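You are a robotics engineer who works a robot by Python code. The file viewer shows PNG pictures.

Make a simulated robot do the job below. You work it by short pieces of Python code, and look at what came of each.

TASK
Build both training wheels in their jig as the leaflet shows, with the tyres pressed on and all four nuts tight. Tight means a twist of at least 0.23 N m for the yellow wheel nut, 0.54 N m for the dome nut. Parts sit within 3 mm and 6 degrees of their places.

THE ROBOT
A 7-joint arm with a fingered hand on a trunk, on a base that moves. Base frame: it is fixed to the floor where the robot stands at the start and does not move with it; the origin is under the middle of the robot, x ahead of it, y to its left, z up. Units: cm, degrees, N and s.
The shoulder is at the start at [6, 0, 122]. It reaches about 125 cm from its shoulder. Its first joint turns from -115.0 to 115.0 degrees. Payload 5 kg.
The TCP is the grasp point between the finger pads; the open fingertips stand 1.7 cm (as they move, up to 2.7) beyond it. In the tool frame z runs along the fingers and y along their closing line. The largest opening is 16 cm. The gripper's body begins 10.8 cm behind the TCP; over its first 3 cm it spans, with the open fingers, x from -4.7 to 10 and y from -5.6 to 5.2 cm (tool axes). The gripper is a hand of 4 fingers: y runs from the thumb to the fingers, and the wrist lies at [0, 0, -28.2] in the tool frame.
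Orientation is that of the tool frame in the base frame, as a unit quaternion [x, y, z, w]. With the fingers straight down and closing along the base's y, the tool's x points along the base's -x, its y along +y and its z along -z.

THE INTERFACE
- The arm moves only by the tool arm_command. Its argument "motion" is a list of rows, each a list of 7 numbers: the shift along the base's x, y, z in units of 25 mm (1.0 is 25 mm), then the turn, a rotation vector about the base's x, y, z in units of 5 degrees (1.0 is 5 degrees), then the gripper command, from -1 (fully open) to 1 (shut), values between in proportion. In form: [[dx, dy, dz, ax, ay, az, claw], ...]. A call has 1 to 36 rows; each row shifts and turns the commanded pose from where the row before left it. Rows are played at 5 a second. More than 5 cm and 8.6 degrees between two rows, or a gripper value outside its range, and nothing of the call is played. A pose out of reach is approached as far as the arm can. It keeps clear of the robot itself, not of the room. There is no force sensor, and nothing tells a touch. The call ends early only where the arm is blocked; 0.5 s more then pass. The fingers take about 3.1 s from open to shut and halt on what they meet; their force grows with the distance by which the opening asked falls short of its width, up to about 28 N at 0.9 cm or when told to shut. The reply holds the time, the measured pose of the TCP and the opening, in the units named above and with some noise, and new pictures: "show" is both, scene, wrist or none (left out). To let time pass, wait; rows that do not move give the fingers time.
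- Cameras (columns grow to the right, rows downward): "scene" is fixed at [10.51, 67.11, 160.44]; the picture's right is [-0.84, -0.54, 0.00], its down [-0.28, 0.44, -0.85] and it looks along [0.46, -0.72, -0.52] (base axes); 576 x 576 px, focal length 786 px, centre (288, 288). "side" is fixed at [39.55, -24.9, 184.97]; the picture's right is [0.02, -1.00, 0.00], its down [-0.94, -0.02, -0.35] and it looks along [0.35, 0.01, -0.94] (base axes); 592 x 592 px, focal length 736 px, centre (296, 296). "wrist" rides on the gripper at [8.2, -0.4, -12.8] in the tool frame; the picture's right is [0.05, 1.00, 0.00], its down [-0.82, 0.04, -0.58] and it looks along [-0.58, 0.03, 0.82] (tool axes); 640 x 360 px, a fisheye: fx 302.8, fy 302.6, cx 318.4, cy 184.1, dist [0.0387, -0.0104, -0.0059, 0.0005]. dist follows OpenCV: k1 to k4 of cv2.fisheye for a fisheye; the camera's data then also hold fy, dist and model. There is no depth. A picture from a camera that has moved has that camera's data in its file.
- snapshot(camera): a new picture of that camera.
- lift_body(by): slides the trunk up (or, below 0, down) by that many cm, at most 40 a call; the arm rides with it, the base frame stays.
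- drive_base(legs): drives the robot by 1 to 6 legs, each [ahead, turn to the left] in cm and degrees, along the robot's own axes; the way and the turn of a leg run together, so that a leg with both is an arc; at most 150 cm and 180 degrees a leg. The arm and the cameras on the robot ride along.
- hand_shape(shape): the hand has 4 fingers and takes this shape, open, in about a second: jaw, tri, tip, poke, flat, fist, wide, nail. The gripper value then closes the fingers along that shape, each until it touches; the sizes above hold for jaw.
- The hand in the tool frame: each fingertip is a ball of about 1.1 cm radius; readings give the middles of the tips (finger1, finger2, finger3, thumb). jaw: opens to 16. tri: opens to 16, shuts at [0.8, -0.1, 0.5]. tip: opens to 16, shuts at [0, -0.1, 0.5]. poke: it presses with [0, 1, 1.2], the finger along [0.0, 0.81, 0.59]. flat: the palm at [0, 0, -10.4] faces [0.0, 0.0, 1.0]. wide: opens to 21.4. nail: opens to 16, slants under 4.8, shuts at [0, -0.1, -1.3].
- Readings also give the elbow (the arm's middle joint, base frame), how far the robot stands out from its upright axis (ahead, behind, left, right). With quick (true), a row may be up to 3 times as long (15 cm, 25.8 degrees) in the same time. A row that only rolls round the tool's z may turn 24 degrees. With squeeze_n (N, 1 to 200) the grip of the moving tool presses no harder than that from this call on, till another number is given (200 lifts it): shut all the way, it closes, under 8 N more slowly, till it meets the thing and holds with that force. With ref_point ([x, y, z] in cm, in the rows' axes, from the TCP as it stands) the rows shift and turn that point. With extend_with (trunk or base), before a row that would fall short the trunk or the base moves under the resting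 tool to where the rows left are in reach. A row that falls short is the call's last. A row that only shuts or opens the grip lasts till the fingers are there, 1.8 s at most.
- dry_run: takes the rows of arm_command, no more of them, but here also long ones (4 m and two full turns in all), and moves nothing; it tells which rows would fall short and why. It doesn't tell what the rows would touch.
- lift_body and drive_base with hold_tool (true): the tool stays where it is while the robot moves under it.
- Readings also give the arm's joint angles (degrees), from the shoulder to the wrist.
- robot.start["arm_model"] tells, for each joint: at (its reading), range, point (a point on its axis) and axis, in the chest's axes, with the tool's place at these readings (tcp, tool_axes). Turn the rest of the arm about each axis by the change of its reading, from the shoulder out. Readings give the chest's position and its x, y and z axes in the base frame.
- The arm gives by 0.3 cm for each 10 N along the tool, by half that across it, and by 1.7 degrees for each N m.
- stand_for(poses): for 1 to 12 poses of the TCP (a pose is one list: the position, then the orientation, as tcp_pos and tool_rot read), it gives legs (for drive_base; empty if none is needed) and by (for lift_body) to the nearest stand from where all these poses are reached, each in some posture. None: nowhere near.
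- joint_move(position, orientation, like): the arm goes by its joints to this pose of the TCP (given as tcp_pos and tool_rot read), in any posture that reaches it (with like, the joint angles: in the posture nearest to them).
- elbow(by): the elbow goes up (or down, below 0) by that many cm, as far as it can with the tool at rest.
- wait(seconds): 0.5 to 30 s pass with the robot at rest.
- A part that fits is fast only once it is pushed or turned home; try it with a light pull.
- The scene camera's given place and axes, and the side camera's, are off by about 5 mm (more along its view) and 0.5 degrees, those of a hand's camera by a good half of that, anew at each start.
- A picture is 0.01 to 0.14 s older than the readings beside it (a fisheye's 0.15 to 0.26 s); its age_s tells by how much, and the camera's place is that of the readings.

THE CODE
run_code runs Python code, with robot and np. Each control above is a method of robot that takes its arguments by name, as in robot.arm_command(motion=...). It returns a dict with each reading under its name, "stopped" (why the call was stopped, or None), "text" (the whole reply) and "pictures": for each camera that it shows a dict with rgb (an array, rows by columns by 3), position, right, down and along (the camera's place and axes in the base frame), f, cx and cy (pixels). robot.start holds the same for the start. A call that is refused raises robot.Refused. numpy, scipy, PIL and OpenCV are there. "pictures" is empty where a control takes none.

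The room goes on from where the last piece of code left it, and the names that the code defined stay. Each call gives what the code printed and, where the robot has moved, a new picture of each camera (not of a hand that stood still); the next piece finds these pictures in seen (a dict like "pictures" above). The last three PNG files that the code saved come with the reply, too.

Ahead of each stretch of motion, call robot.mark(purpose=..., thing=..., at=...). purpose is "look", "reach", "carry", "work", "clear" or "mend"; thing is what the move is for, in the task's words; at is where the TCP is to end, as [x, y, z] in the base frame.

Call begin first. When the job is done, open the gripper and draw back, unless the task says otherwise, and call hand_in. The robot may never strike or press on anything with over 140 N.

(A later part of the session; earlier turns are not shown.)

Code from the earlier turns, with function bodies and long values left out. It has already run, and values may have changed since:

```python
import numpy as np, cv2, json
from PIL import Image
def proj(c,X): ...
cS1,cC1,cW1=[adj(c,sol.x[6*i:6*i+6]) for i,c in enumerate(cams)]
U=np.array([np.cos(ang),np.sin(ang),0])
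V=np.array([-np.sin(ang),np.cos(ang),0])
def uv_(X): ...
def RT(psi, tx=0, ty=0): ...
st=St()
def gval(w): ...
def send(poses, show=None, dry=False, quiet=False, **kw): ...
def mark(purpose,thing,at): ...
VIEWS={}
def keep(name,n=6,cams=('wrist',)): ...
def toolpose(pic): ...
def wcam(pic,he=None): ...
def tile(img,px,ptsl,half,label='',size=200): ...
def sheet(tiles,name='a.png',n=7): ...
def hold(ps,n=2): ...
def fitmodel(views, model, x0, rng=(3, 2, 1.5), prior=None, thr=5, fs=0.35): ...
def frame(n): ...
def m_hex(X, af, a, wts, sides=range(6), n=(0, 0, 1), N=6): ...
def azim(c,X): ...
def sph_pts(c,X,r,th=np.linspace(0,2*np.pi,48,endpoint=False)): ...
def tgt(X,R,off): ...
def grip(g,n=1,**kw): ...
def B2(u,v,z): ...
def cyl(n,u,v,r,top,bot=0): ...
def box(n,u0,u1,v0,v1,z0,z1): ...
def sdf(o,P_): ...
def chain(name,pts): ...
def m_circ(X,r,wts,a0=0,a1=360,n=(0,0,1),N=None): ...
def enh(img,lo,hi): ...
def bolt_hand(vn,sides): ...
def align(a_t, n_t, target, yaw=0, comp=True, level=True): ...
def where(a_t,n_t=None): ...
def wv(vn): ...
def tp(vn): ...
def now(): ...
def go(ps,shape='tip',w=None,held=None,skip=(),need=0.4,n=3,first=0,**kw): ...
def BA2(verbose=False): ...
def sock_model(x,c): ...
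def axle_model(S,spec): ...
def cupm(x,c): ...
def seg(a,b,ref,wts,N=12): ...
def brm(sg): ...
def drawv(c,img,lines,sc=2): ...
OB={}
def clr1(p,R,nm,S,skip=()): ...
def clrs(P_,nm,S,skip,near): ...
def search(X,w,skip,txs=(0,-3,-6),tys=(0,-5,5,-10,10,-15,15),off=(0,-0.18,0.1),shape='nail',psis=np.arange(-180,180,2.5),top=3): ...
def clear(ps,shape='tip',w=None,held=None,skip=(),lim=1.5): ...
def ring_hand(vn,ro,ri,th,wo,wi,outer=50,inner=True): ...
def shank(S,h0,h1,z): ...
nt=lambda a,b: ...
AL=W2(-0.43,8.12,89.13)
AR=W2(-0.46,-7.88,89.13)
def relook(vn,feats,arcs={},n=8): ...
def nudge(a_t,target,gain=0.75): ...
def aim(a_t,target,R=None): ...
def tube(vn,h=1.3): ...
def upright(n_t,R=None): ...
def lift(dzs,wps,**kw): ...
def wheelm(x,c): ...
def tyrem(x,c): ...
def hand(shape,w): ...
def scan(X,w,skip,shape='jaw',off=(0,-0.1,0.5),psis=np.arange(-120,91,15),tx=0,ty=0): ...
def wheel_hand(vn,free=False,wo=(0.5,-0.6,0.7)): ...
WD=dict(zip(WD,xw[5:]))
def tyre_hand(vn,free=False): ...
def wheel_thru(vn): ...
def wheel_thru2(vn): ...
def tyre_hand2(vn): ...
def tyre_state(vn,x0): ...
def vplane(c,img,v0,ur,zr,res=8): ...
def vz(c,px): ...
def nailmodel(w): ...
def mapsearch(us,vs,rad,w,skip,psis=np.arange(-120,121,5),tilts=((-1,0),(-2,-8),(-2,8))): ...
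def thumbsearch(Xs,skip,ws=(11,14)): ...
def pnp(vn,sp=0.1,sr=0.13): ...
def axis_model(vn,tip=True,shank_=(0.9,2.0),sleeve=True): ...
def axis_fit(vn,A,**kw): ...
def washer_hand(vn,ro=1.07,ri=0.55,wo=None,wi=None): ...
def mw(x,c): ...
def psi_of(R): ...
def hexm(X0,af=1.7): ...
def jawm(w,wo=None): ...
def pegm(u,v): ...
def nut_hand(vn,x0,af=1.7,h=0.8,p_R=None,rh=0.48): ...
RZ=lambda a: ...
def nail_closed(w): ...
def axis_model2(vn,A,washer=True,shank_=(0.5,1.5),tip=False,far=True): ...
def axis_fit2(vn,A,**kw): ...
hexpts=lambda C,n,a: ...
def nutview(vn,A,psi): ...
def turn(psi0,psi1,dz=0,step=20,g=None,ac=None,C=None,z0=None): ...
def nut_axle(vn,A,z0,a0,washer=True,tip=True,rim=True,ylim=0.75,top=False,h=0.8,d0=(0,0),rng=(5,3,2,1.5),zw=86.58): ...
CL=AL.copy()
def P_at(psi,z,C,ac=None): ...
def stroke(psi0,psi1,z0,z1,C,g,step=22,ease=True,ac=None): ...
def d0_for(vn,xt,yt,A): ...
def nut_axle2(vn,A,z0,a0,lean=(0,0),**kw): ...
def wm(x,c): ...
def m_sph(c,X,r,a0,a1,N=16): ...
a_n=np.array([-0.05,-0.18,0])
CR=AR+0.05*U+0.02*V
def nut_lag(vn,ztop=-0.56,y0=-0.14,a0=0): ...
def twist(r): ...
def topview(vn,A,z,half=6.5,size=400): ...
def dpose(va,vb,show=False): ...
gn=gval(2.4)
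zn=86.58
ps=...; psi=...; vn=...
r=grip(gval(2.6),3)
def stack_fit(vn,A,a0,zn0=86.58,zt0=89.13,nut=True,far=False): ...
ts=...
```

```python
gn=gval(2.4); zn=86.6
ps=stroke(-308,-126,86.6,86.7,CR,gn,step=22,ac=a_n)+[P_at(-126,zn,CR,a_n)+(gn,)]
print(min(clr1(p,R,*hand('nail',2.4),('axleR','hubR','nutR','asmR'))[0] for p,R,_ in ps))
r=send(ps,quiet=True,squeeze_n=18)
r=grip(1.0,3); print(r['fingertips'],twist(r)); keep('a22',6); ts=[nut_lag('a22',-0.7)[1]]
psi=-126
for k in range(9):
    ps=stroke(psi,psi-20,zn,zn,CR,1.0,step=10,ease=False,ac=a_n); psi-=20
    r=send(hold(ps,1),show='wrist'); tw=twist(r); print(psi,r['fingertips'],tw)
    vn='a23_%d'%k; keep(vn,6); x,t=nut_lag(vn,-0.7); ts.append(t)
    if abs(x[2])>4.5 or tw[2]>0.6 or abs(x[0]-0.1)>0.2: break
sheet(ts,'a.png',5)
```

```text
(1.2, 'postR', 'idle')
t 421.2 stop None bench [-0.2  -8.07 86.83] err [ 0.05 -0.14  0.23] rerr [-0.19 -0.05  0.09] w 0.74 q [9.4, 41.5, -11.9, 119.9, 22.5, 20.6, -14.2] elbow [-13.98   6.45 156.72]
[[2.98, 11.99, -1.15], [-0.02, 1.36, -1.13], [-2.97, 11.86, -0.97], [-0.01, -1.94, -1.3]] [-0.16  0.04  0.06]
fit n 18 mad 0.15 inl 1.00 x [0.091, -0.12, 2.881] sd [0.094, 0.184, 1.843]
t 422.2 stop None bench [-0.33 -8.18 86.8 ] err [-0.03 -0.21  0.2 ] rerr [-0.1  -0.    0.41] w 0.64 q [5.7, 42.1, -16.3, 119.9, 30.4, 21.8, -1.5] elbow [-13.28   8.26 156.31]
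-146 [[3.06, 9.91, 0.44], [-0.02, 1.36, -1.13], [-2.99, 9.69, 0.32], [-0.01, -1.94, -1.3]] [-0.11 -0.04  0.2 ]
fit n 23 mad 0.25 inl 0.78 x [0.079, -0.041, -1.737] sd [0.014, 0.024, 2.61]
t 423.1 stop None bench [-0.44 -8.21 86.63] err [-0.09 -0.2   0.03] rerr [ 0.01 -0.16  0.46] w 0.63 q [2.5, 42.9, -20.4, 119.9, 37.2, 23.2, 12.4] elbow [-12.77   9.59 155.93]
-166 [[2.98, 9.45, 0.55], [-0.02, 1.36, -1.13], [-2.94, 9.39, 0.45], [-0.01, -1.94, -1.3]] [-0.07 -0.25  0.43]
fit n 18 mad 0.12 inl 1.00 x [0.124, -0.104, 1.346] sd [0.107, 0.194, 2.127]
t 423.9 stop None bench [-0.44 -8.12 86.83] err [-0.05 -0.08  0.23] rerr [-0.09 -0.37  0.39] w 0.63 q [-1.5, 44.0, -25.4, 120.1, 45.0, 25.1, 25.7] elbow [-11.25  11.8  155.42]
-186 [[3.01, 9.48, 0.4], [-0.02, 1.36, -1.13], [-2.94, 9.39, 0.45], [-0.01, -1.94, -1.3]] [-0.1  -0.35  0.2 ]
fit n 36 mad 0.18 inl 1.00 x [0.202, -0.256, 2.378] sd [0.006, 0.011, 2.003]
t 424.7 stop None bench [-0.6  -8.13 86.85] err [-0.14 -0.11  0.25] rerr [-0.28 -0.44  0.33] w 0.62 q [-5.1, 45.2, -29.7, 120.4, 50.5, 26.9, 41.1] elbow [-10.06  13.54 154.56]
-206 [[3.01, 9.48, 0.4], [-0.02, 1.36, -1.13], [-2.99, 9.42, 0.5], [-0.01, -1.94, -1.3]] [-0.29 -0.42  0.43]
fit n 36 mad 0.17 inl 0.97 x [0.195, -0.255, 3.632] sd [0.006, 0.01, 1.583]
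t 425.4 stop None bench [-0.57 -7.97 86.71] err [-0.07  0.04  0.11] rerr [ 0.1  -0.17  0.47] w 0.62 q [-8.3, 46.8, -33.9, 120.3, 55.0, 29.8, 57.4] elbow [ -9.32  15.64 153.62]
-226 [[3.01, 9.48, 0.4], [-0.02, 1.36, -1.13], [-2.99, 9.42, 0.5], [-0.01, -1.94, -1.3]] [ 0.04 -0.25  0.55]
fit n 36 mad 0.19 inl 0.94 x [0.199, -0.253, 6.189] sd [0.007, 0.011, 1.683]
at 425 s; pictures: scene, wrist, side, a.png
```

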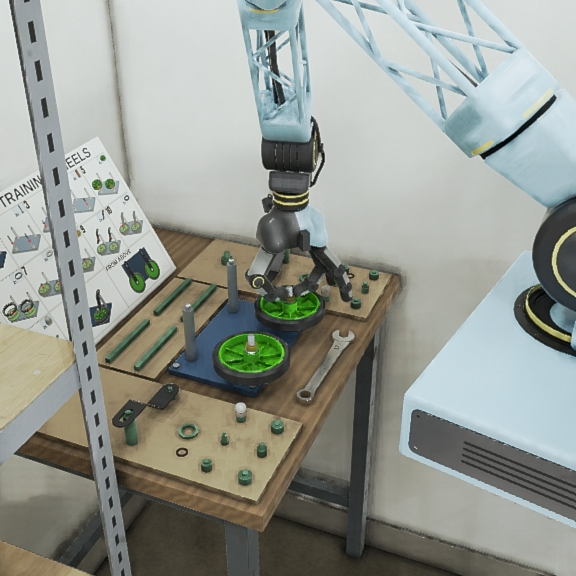

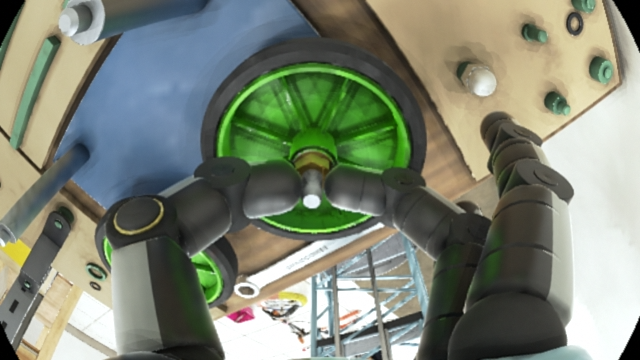

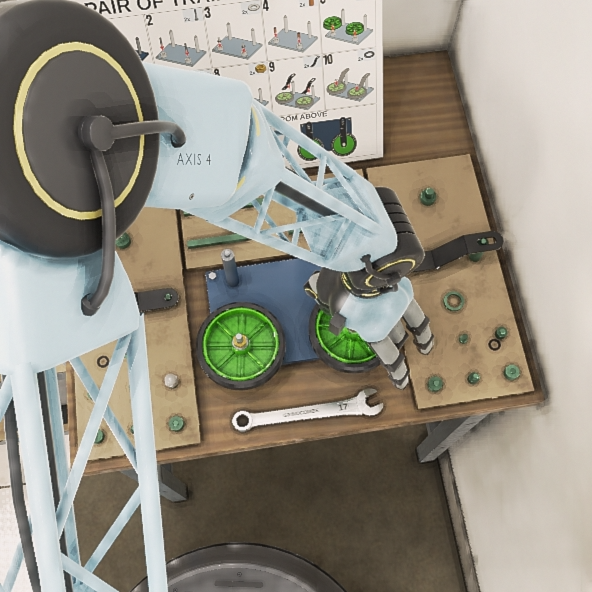

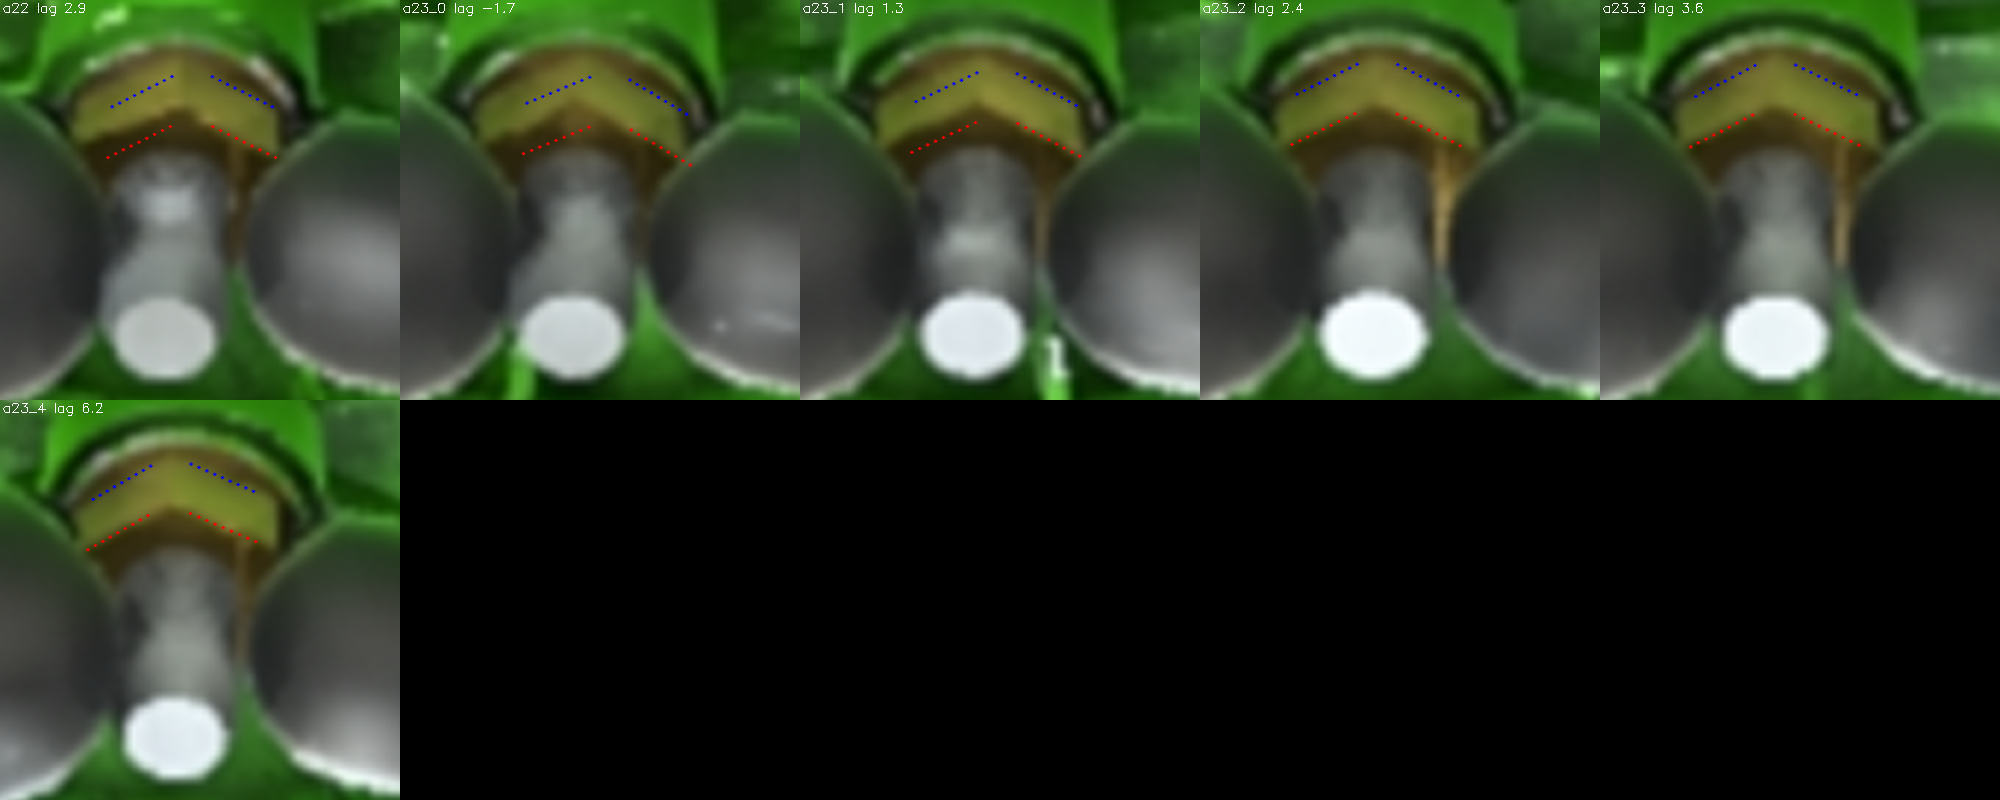

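```python
ts=[]
for k in range(3):
    ps=stroke(psi,psi-6,zn,zn,CR,1.0,step=3,ease=False,ac=a_n); psi-=6
    r=send(hold(ps,2),show='wrist',squeeze_n=200); tw=twist(r); print(psi,r['fingertips'],tw)
    vn='a24_%d'%k; keep(vn,8); x,t=nut_lag(vn,-0.62,-0.25,6); ts.append(t)
    if abs(x[2])>11 or tw[2]>0.95 or abs(x[0]-0.14)>0.2: break
sheet(ts+[topview('a22',AR,85.2),topview(vn,AR,85.2)],'a.png',5)
```

```text
t 426.4 stop None bench [-0.68 -7.88 86.93] err [-0.18  0.1   0.33] rerr [-0.13 -0.06  0.47] w 0.45 q [-9.6, 47.2, -35.2, 120.4, 56.2, 30.3, 62.8] elbow [ -9.02  16.45 153.36]
-232 [[3.01, 9.48, 0.4], [0.0, 1.25, -1.11], [-2.99, 9.45, 0.37], [-0.04, -1.79, -1.29]] [-0.4  -0.09  0.46]
fit n 36 mad 0.15 inl 0.97 x [0.14, -0.27, 9.385] sd [0.006, 0.01, 1.364]
t 427.2 stop None bench [-0.52 -7.95 86.92] err [0.01 0.05 0.32] rerr [ 0.17 -0.01  0.81] w 0.45 q [-10.1, 47.7, -36.1, 120.2, 57.4, 31.3, 67.3] elbow [ -8.82  16.55 153.25]
-238 [[3.01, 9.48, 0.4], [0.0, 1.25, -1.11], [-2.99, 9.45, 0.37], [-0.01, -1.76, -1.41]] [ 0.1  -0.05  0.86]
fit n 36 mad 0.14 inl 0.97 x [0.14, -0.261, 10.359] sd [0.006, 0.01, 1.543]
t 428.1 stop None bench [-0.59 -8.02 86.78] err [-0.03 -0.05  0.18] rerr [-0.06 -0.18  0.5 ] w 0.44 q [-11.2, 48.2, -37.4, 120.3, 58.6, 31.8, 72.8] elbow [ -8.22  17.48 152.83]
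-244 [[3.01, 9.48, 0.4], [0.0, 1.25, -1.11], [-2.99, 9.45, 0.37], [-0.01, -1.76, -1.41]] [-0.31 -0.1   0.55]
fit n 36 mad 0.13 inl 1.00 x [0.139, -0.263, 11.034] sd [0.006, 0.009, 1.45]
at 428 s; pictures: scene, wrist, side, a.png
```

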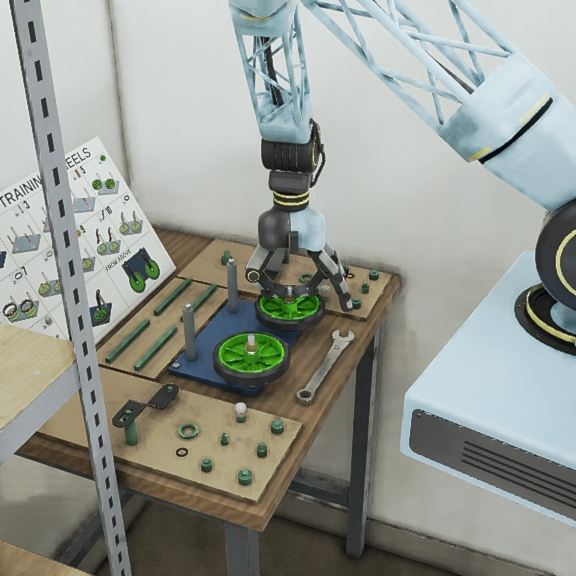

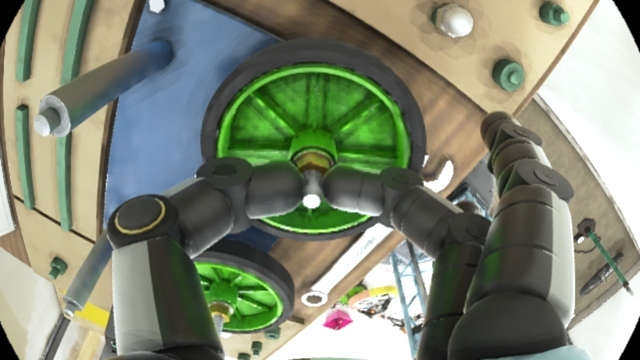

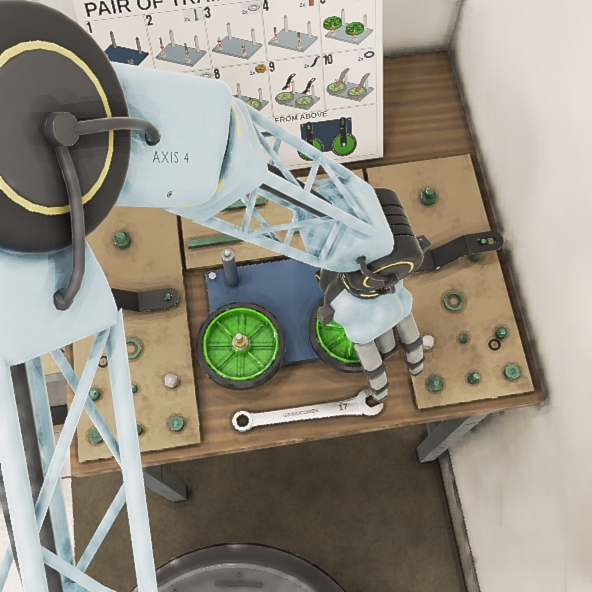

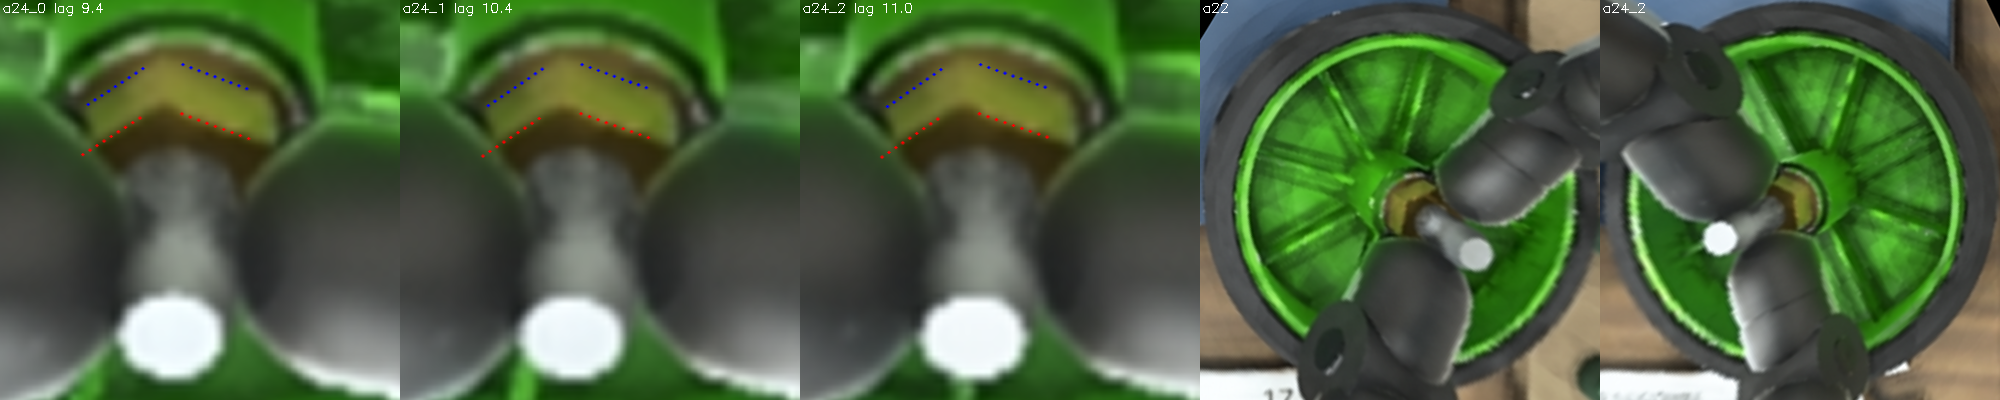

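```python
ts=[]; lag=11
for k in range(3,8):
    ps=stroke(psi,psi-8,zn,zn,CR,1.0,step=4,ease=False,ac=a_n); psi-=8
    r=send(hold(ps,2),show='wrist'); tw=twist(r); print(psi,r['fingertips'],tw)
    vn='a24_%d'%k; keep(vn,8); x,t=nut_lag(vn,-0.62,-0.25,lag+1); ts.append(t); dl=x[2]-lag; lag=x[2]
    if lag>17 or dl>4 or tw[2]>1.2 or abs(x[0]-0.14)>0.2: break
sheet(ts+[topview(vn,AR,85.2)],'a.png',3)
```

```text
t 429.0 stop None bench [-0.61 -7.91 86.85] err [-0.05  0.04  0.25] rerr [-0.04 -0.34  0.85] w 0.44 q [-12.6, 48.8, -39.2, 120.6, 61.0, 33.0, 78.6] elbow [ -8.15  18.16 152.44]
-252 [[3.01, 9.48, 0.4], [0.0, 1.25, -1.11], [-2.99, 9.45, 0.37], [0.04, -1.79, -1.33]] [-0.14 -0.45  0.71]
fit n 36 mad 0.22 inl 0.94 x [0.143, -0.264, 11.517] sd [0.006, 0.012, 1.663]
t 429.9 stop None bench [-0.54 -7.72 86.87] err [-0.    0.22  0.27] rerr [ 0.02 -0.34  0.91] w 0.44 q [-13.8, 49.6, -40.7, 120.5, 62.2, 34.1, 85.9] elbow [ -7.61  19.12 151.69]
-260 [[3.01, 9.48, 0.4], [0.0, 1.25, -1.11], [-2.99, 9.45, 0.37], [0.04, -1.79, -1.33]] [ 0.03 -0.16  0.92]
fit n 36 mad 0.16 inl 0.92 x [0.134, -0.254, 12.154] sd [0.006, 0.01, 1.922]
t 431.1 stop None bench [-0.63 -7.8  86.94] err [-0.06  0.11  0.34] rerr [0.07 0.01 0.79] w 0.44 q [-14.9, 50.4, -42.1, 120.4, 63.1, 35.3, 93.4] elbow [ -7.1   19.59 151.39]
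-268 [[3.01, 9.48, 0.4], [0.0, 1.25, -1.11], [-2.99, 9.45, 0.37], [0.01, -1.83, -1.37]] [-0.09  0.07  0.89]
fit n 36 mad 0.19 inl 1.00 x [0.141, -0.257, 9.95] sd [0.007, 0.011, 1.679]
t 431.9 stop None bench [-0.61 -7.9  86.83] err [-0.02 -0.02  0.23] rerr [-0.03 -0.36  1.08] w 0.44 q [-15.7, 50.8, -43.1, 120.6, 64.7, 35.8, 99.9] elbow [ -7.13  20.28 151.21]
-276 [[3.01, 9.48, 0.4], [0.0, 1.25, -1.11], [-2.99, 9.45, 0.37], [0.08, -1.79, -1.35]] [-0.15 -0.33  1.08]
fit n 35 mad 0.16 inl 0.94 x [0.132, -0.258, 13.097] sd [0.006, 0.01, 1.652]
t 432.9 stop None bench [-0.52 -7.79 86.96] err [0.06 0.09 0.36] rerr [-0.09 -0.08  0.94] w 0.38 q [-16.9, 51.6, -44.6, 120.5, 65.4, 37.1, 107.8] elbow [ -6.79  20.96 150.63]
-284 [[3.01, 9.48, 0.4], [-0.02, 1.33, -1.03], [-2.99, 9.45, 0.37], [0.0, -1.91, -1.3]] [-0.33 -0.15  0.98]
fit n 36 mad 0.11 inl 1.00 x [0.136, -0.243, 16.724] sd [0.006, 0.009, 1.364]
at 433 s; pictures: scene, wrist, side, a.png
```

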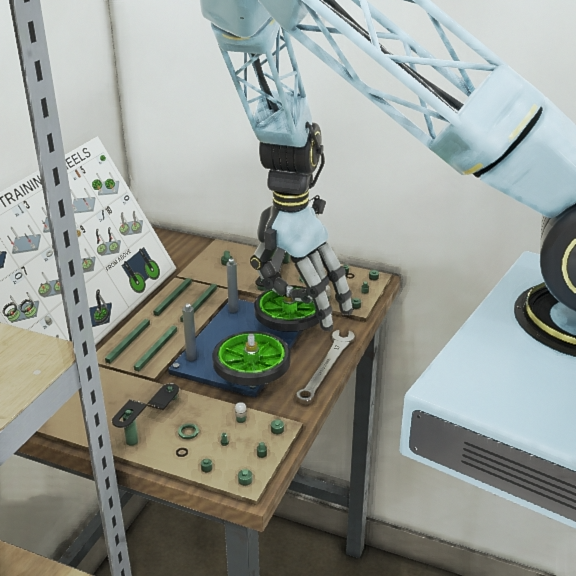

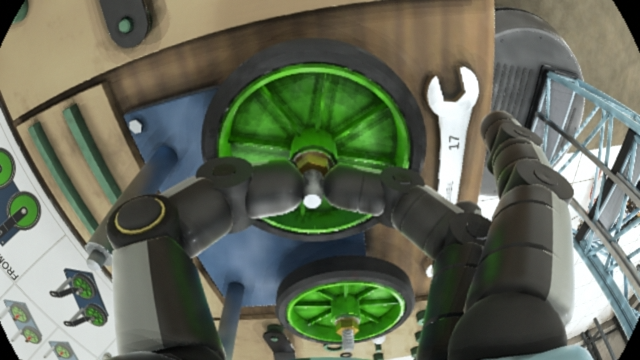

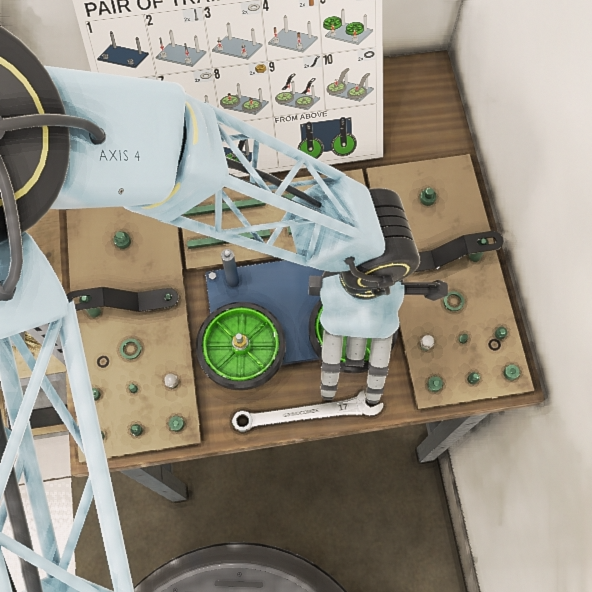

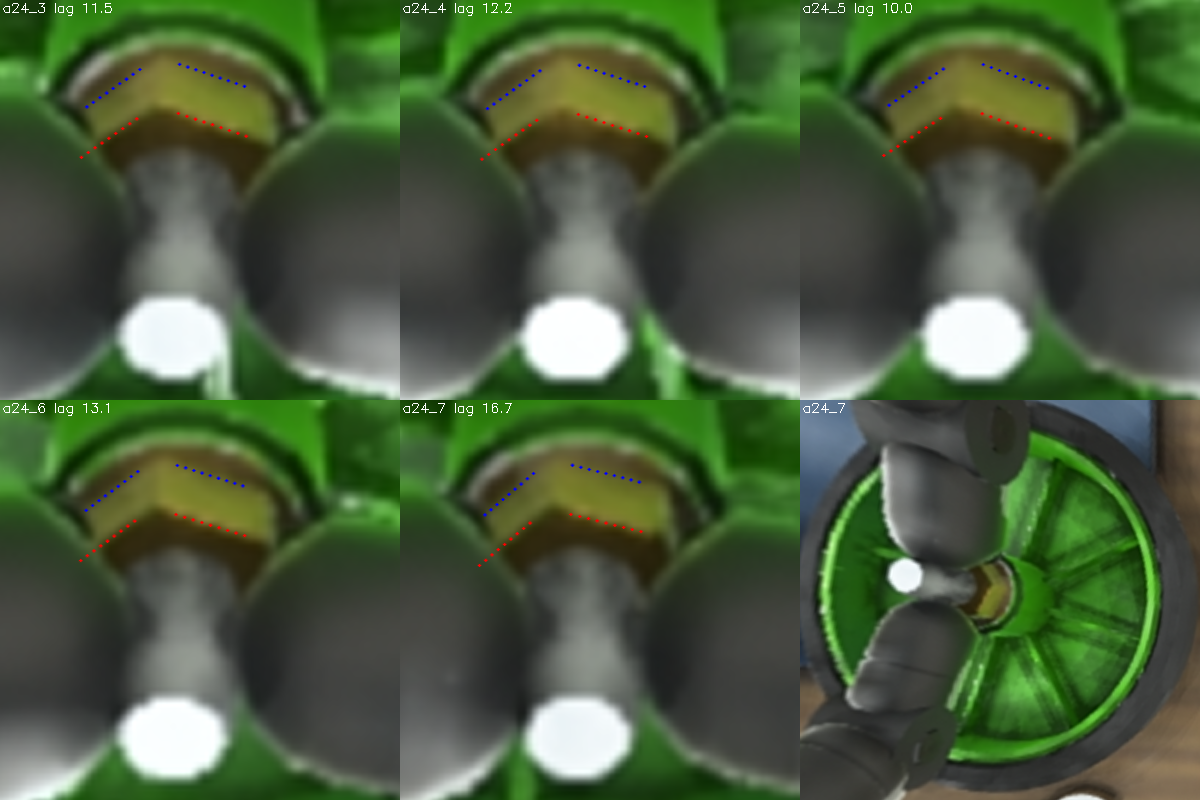

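```python
mark('clear','yellow wheel nut',st.p+[0,0,5])
r=grip(gval(2.6),3); print(r['fingertips'],twist(r))
d=keep('a25',12,cams=('wrist','scene'))
dpose('a24_7','a25')
ts=[stack_fit('a25',AR,-268),topview('a25',AR,85.2),tile(d['scene']['rgb'],proj(cC1,AR)+[0,18],[],42,size=400)]
sheet(ts,'a.png',3)
```

```text
t 434.7 stop None bench [-0.64 -7.83 86.57] err [-0.04  0.03 -0.03] rerr [-0.05  0.03  0.25] w 2.64 q [-16.8, 52.0, -44.5, 120.4, 65.6, 37.1, 108.3] elbow [ -6.76  21.07 150.4 ]
[[3.01, 12.15, -1.21], [-0.05, 2.47, -1.12], [-3.08, 12.54, -1.55], [-0.02, -2.64, -1.41]] [-0.16  0.17  0.25]
a24_7 -> a25 n 162 med 0.39 shift [0.013, 0.023, -0.321] turn [0.057, -0.078, -0.806] sd z 0.009 => 0.47 Nm
fit n 96 mad 0.17 inl 0.89 x [-0.024, -0.092, -0.021, 89.239, 86.555, -264.679, -0.018, -0.002] sd [0.01, 0.036, 0.018, 0.047, 0.062, 1.9, 0.013, 0.035]
a25 tip 89.24 nut bottom 86.55 tip-nut 2.68 corner -265
at 435 s; pictures: scene, wrist, side, a.png
```

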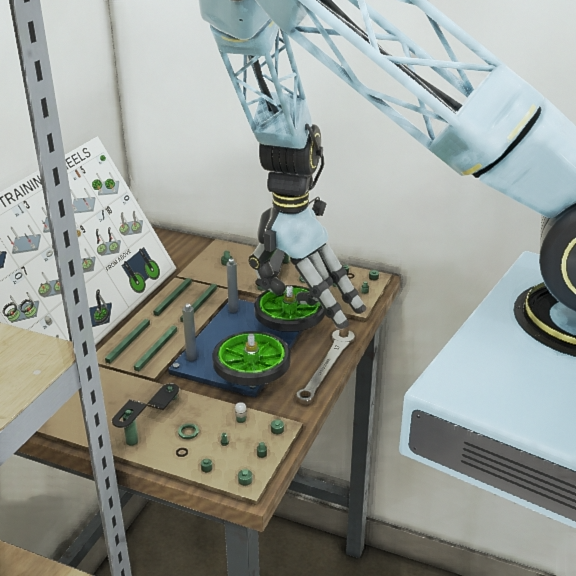

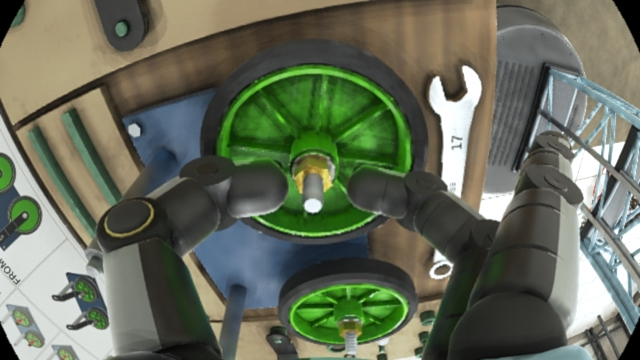

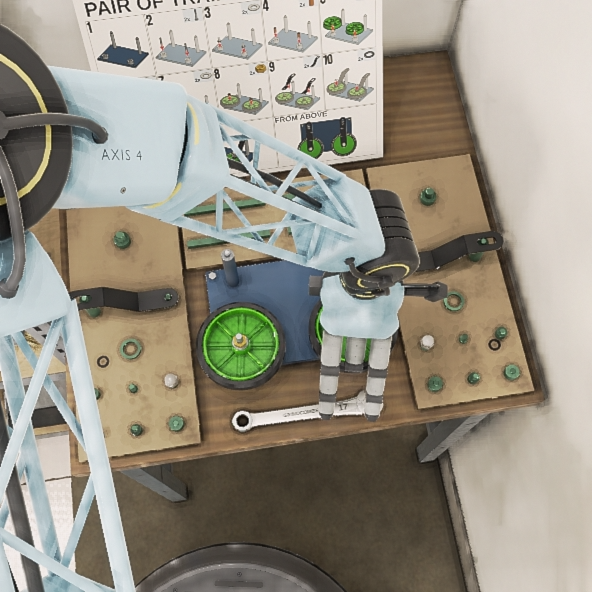

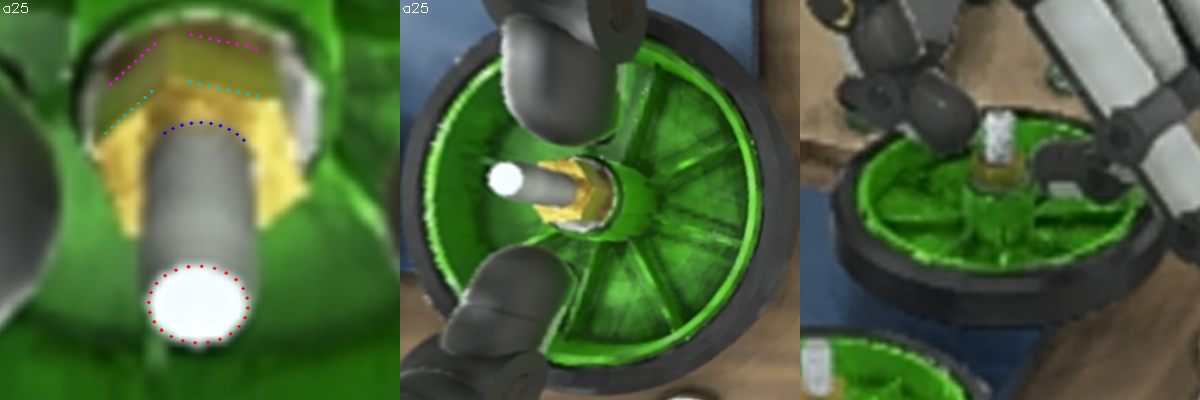

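```python
OB['nutR']=('c',uv_(AR*[1,1,0]+[0,0,87.4]),1.09,0.0)
for ps_ in (135,128,115,-45,-52,-58):
    p,R=P_at(ps_,86.6,CL,a_n); print(ps_,clr1(p,R,*nail_closed(1.1),('axleL','hubL','nutL','asmL'))[0],clr1(p,R,*hand('nail',2.4),('axleL','hubL','nutL','asmL'))[0])
m,x=nut_axle('z10',AL,86.6,-185,d0=(0.1,-0.1),ylim=9,top=True,rim=False,rng=(3,2,1.5))
sheet([tile(wv('z10')[1],proj(wv('z10')[0],AL-[0,0,1.5]),[proj(wv('z10')[0],a[0]) for a in m(x,0)],25,size=500)],'a.png')
pe=115
gn=gval(2.5); p0=st.p; pL,_=P_at(pe,86.6,CL,a_n)
psis=[-284,-284,-282,-276,-264]+list(np.linspace(-244,100,17))+[110,114,pe,pe,pe,pe]
zs=[87.3,88.8,90.8,92.6,93.6]+[93.9]*17+[93.3,92.0,90.2,88.4,87.2,86.75]
fs=[0,0,0,0,0.02]+list(np.linspace(0.06,0.97,17))+[1]*6
ps=[(np.r_[(p0+(pL-p0)*f)[:2],z],RT(a),gn) for a,z,f in zip(psis,zs,fs)]
print(clear(ps,'nail',skip=('hubL','hubR','nutL','nutR'))[:6]); print(send(ps,dry=True)[:40])
```

```text
135 (0.94, 'asmR', 'idle') (1.88, 'asmR', 'idle')
128 (2.16, 'asmR', 'idle') (3.16, 'asmR', 'idle')
115 (3.29, 'postL', 'thumb') (3.1, 'postL', 'thumb')
-45 (2.58, 'postL', 'idle') (2.76, 'postL', 'idle')
-52 (1.55, 'postL', 'idle') (1.65, 'postL', 'idle')
-58 (0.65, 'postL', 'idle') (0.66, 'postL', 'idle')
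fit n 75 mad 0.19 inl 0.96 x [-0.087, 0.079, -0.062, 86.444, -178.315, 1.792, -0.165, 0.0, -0.0, 0.085, -0.058] sd [0.043, 0.049, 0.079, 0.072, 1.911, 0.773, 0.817, 0.027, 0.027, 0.033, 0.035]
nut bottom 86.44 corner -178.3 lean [ 1.8 -0.2] axle in tool [-1.98 -1.81] tcp z over hub 6.55
[((0.75, 'f2', 1), 'axleR'), ((0.75, 'f2', 27), 'asmL'), ((0.77, 'f2', 0), 'asmR'), ((0.77, 'f2', 27), 'axleL')]
every row is in reach
fingertips at the
at 435 s; pictures: scene, wrist, side, a.png
```

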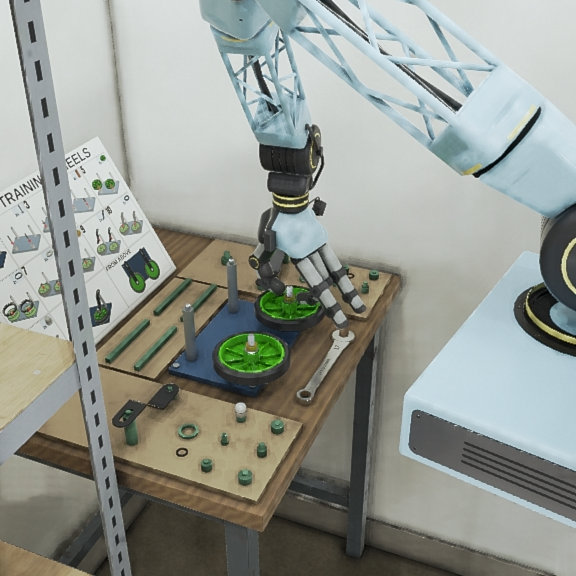

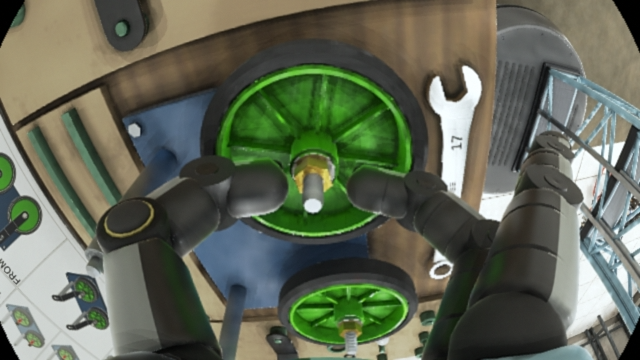

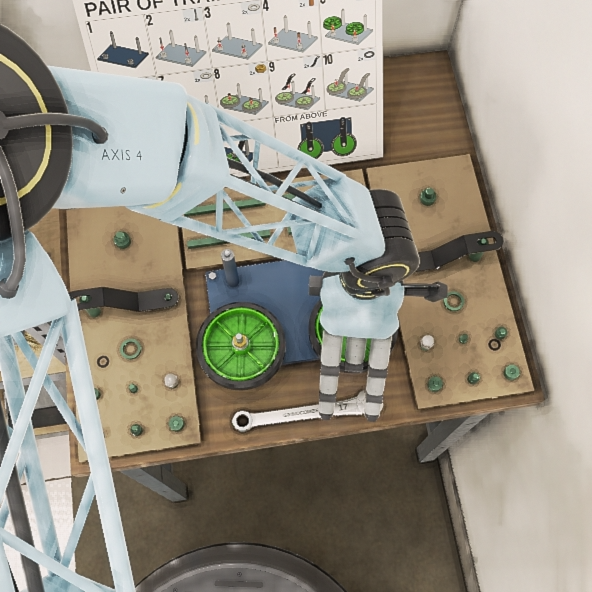

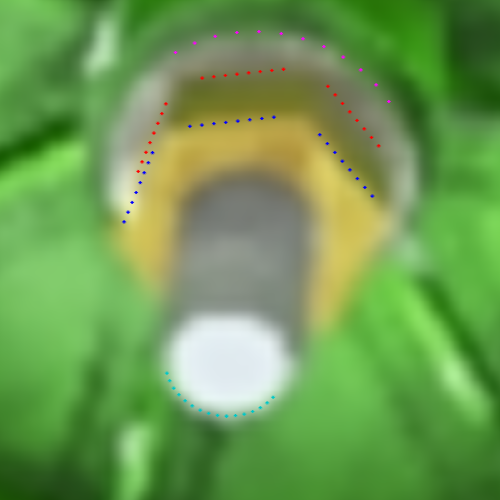

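```python
import inspect
p=st.p;R=st.R
print(uv_(p),psi_of(R))
for (p1,R1,g) in ps:
    print(np.round(uv_(p1),2),round(psi_of(R1),1),round(np.linalg.norm(p1-p),2),round(np.degrees((R1*R.inv()).magnitude()),1),g); p,R=p1,R1
print(list(OB.keys()) if isinstance(OB,dict) else OB)
print(st.last['text'])
```

```text
[-0.6  -7.86 86.6 ] 75.99999999999997
[-0.6  -7.86 87.3 ] 76.0 0.7 0.0 0.6875
[-0.6  -7.86 88.8 ] 76.0 1.5 0.0 0.6875
[-0.6  -7.86 90.8 ] 78.0 2.0 2.0 0.6875
[-0.6  -7.86 92.6 ] 84.0 1.8 6.0 0.6875
[-0.6  -7.55 93.6 ] -264.0 1.05 12.0 0.6875
[-0.6  -6.91 93.9 ] -244.0 0.7 20.0 0.6875
[-0.59 -6.01 93.9 ] -222.5 0.9 21.5 0.6875
[-0.59 -5.11 93.9 ] -201.0 0.9 21.5 0.6875
[-0.59 -4.21 93.9 ] -179.5 0.9 21.5 0.6875
[-0.59 -3.3  93.9 ] -158.0 0.9 21.5 0.6875
[-0.59 -2.4  93.9 ] -136.5 0.9 21.5 0.6875
[-0.59 -1.5  93.9 ] -115.0 0.9 21.5 0.6875
[-0.59 -0.6  93.9 ] -93.5 0.9 21.5 0.6875
[-0.58  0.3  93.9 ] -72.0 0.9 21.5 0.6875
[-0.58  1.21 93.9 ] -50.5 0.9 21.5 0.6875
[-0.58  2.11 93.9 ] -29.0 0.9 21.5 0.6875
[-0.58  3.01 93.9 ] -7.5 0.9 21.5 0.6875
[-0.58  3.91 93.9 ] 14.0 0.9 21.5 0.6875
[-0.58  4.82 93.9 ] 35.5 0.9 21.5 0.6875
[-0.58  5.72 93.9 ] 57.0 0.9 21.5 0.6875
[-0.57  6.62 93.9 ] 78.5 0.9 21.5 0.6875
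[-0.57  7.52 93.9 ] -260.0 0.9 21.5 0.6875
[-0.57  8.   93.3 ] -250.0 0.77 10.0 0.6875
[-0.57  8.   92.  ] -246.0 1.3 4.0 0.6875
[-0.57  8.   90.2 ] -245.0 1.8 1.0 0.6875
[-0.57  8.   88.4 ] -245.0 1.8 0.0 0.6875
[-0.57  8.   87.2 ] -245.0 1.2 0.0 0.6875
[-0.57  8.   86.75] -245.0 0.45 0.0 0.6875
['postL', 'pinL', 'sockL', 'axleL', 'cupL', 'domeL', 'pegAL', 'pegBL', 'pegCL', 'pegDL', 'brLoL', 'brEndL', 'brM0L', 'brM1L', 'brM2L', 'brM3L', 'brM4L', 'brM5L', 'brM6L', 'brM7L', 'brHiL', 'brHiEndL', 'brPostL', 'trayL', 'scNL', 'scFL', 'postR', 'pinR', 'sockR', 'axleR', 'cupR', 'domeR', 'pegAR', 'pegBR', 'pegCR', 'pegDR', 'brLoR', 'brEndR', 'brM0R', 'brM1R', 'brM2R', 'brM3R', 'brM4R', 'brM5R', 'brM6R', 'brM7R', 'brHiR', 'brHiEndR', 'brPostR', 'trayR', 'scNR', 'scFR', 'Lblk', 'Rblk', 'table', 'jig', 'wall', 'shelf', 'wrench', 'leaflet', 'asmL', 'asmR', 'wpegL', 'wpegR', 'spegL', 'hubL', 'spegR', 'hubR', 'pegApinL', 'pegBpinL', 'pegCpinL', 'pegDpinL', 'spegpinL', 'pegApinR', 'pegBpinR', 'pegCpinR', 'pegDpinR', 'spegpinR', 'nutL', 'nutR']
t: 434.7
tcp_pos: [72.2, -32.16, 86.66]
tool_rot: [-0.682, 0.732, 0.0, -0.002]
width: 2.64
shape: nail
fingertips: [[3.01, 12.15, -1.21], [-0.05, 2.47, -1.12], [-3.08, 12.54, -1.55], [-0.02, -2.64, -1.41]]
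joint angles: [-16.8, 52.0, -44.5, 120.4, 65.6, 37.1, 108.3]
elbow: [61.2, -4.68, 150.4]
joints allow a turn about the tool's z of: [70.0, -360.0]
trunk travel left (down, up): [-57.5, 41.5]
robot x, y, heading: [15.02, -12.83, -1.1]
stands out: [66.8, 31.0, 35.0, 35.0]
chest position: [14.89, -12.84, 122.01]
chest axes: [[0.9999, -0.0162, -0.0001], [0.0162, 0.9999, -0.0001], [0.0001, 0.0001, 1.0]]
at 435 s; pictures: none, as the robot has not moved
```

```python
pe=122
psis=[psi_of(R1) for _,R1,_ in ps]; psis=np.degrees(np.unwrap(np.radians(psis))); psis=psis-psis[0]-284
psis2=-284+(psis+284)*(pe+284)/(psis[-1]+284)
print(np.round(psis2,1))
pend,Rend=P_at(pe,86.75,CL,a_n); dd=pend-ps[-1][0]; print(dd)
ps2=[(p1+dd*min(1,i/22),RT(a),g) for i,((p1,R1,g),a) in enumerate(zip(ps,psis2))]
print(clear(ps2,'nail',2.5,None,('nutL','nutR','axleL','axleR','hubL','hubR'))[:5])
print(send(ps2,dry=True))
mark('reach','left yellow wheel nut',pend)
try:
    r=send(hold(ps2,2),show='wrist')
except robot.Refused as e:
    print('refused',e)
```

```text
[-284.  -284.  -282.  -275.9 -263.6 -243.3 -221.4 -199.5 -177.7 -155.8 -133.9 -112.   -90.2  -68.3  -46.4  -24.5   -2.6   19.2   41.1   63.    84.9  106.7
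  116.9  121.   122.   122.   122.   122. ]
[ 0.02 -0.01  0.  ]
[((0.75, 'f2', 27), 'asmL'), ((0.77, 'f2', 0), 'asmR')]
every row is in reach
fingertips at the last pose, as now bent (base frame): [[62.6, -26.9, 87.9], [67.8, -18.2, 87.8], [58.3, -22.7, 88.2], [71.6, -14.8, 88.1]]
refused row 5 steps farther than a row can; nothing moved
at 435 s; pictures: scene, wrist, side
```

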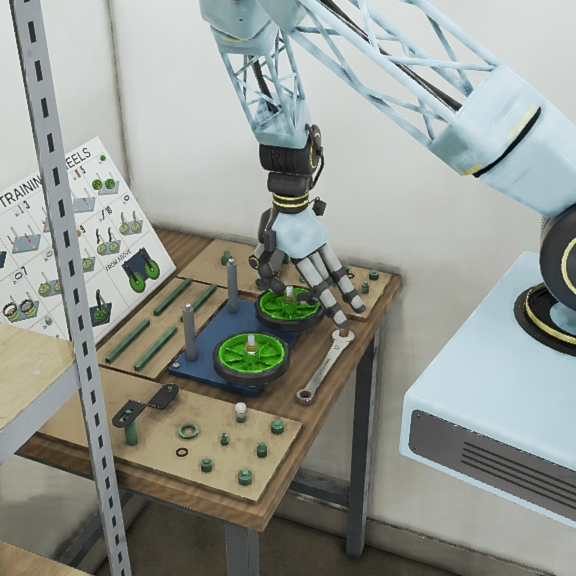

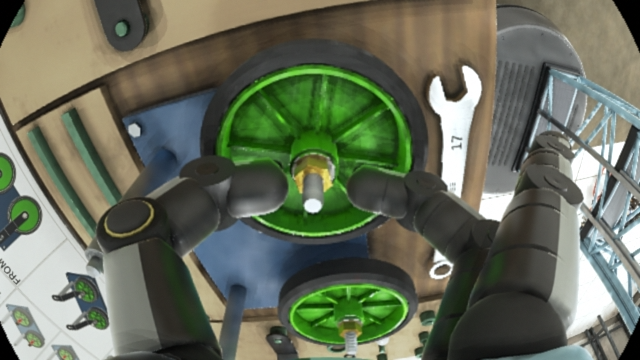

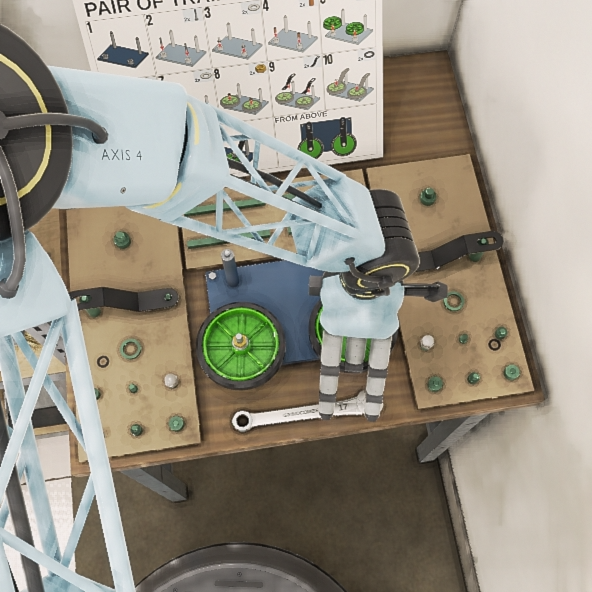

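```python
mark('reach','left yellow wheel nut',pend)
r=send(hold(ps2,2),show='wrist',quick=True)
print(r['text'])
keep('Ln5',4); x,t=nut_lag('Ln5',ztop=-0.75); print(x); t.save('a.png') if hasattr(t,'save') else Image.fromarray(t).save('a.png')
```

```text
t 441.0 stop None bench [-0.47  7.92 86.79] err [ 0.1  -0.05  0.04] rerr [-0.18  0.07  0.26] w 2.58 q [39.0, 47.5, 41.8, 128.7, -69.7, 31.8, -164.4] elbow [-20.49  -8.14 152.93]
t: 441.0
tcp_pos: [69.76, -16.67, 86.6]
tool_rot: [0.913, -0.407, 0.0, 0.001]
width: 2.58
shape: nail
fingertips: [[3.04, 12.54, -1.52], [0.02, 2.43, -1.16], [-3.08, 12.54, -1.55], [0.01, -2.56, -1.34]]
joint angles: [39.0, 47.5, 41.8, 128.7, -69.7, 31.8, -164.4]
elbow: [52.59, -35.79, 152.93]
joints allow a turn about the tool's z of: [360.0, -10.0]
trunk travel left (down, up): [-57.5, 41.5]
robot x, y, heading: [15.01, -12.83, -1.1]
stands out: [63.3, 31.0, 35.0, 35.0]
chest position: [14.9, -12.85, 121.98]
chest axes: [[0.9999, -0.0162, -0.0002], [0.0162, 0.9999, 0.0], [0.0002, 0.0, 1.0]]
fit n 18 mad 0.16 inl 1.00 x [0.026, -0.237, -3.791] sd [0.009, 0.015, 2.532]
[ 0.03 -0.24 -3.79]
at 441 s; pictures: scene, wrist, side, a.png
```

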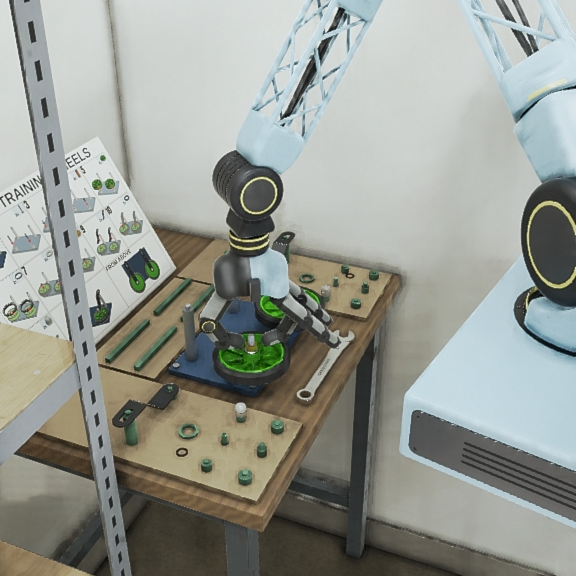

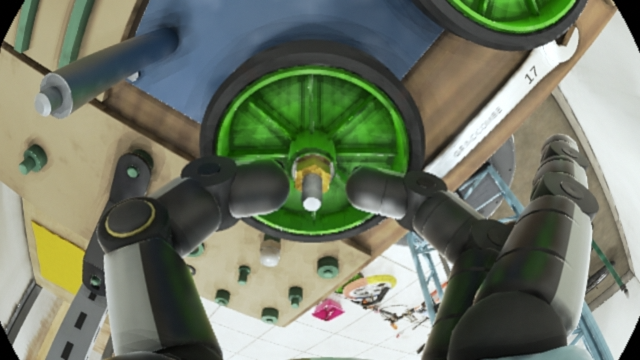

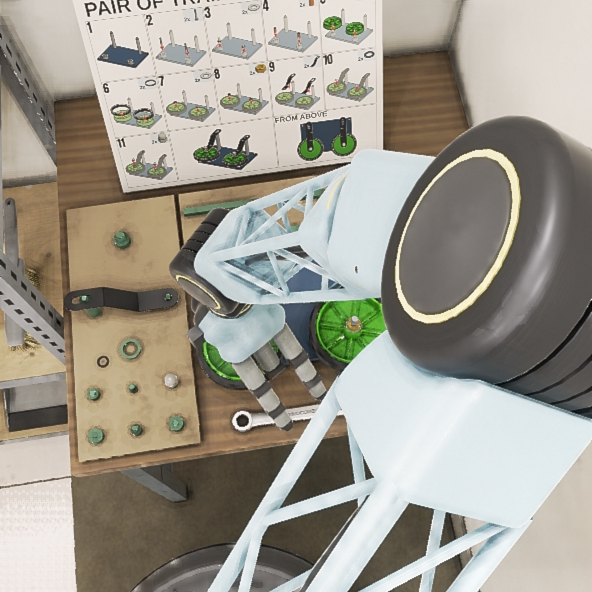

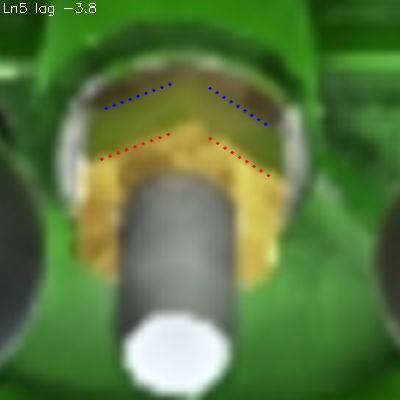

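```python
mark('work','left yellow wheel nut',P_at(-52,86.62,CL,a_n)[0])
p0,R0=P_at(122,86.7,CL,a_n)
r=send([(p0,R0,1.0)]*2,squeeze_n=15)
s=stroke(122,-52,86.7,86.62,CL,1.0,22,True,a_n)
print(clear(s,'nail',1.7,None,('nutL','axleL','hubL','asmL'))[:4])
r=send(hold(s,2),show='wrist'); print(twist(r))
keep('Ln6',4); x,t=nut_lag('Ln6',ztop=-0.75); print(x); t.save('a.png') if hasattr(t,'save') else Image.fromarray(t).save('a.png')
```

```text
t 442.6 stop None bench [-0.55  7.82 86.82] err [ 0.03 -0.16  0.12] rerr [-0.1   0.05  0.25] w 0.94 q [39.1, 47.5, 41.9, 128.7, -69.6, 31.8, -164.4] elbow [-20.49  -8.14 152.93]
[((1.19, 'idle', 6), 'domeL')]
t 445.2 stop None bench [-0.2   8.19 87.04] err [ 0.13 -0.06  0.42] rerr [0.02 0.04 0.15] w 0.44 q [10.2, 38.2, 8.3, 128.5, -20.0, 14.6, -32.9] elbow [-15.58   8.05 158.87]
[0.26 0.02 0.1 ]
fit n 36 mad 0.14 inl 0.97 x [0.207, -0.062, 1.704] sd [0.006, 0.01, 1.533]
[ 0.21 -0.06  1.7 ]
at 445 s; pictures: scene, wrist, side, a.png
```

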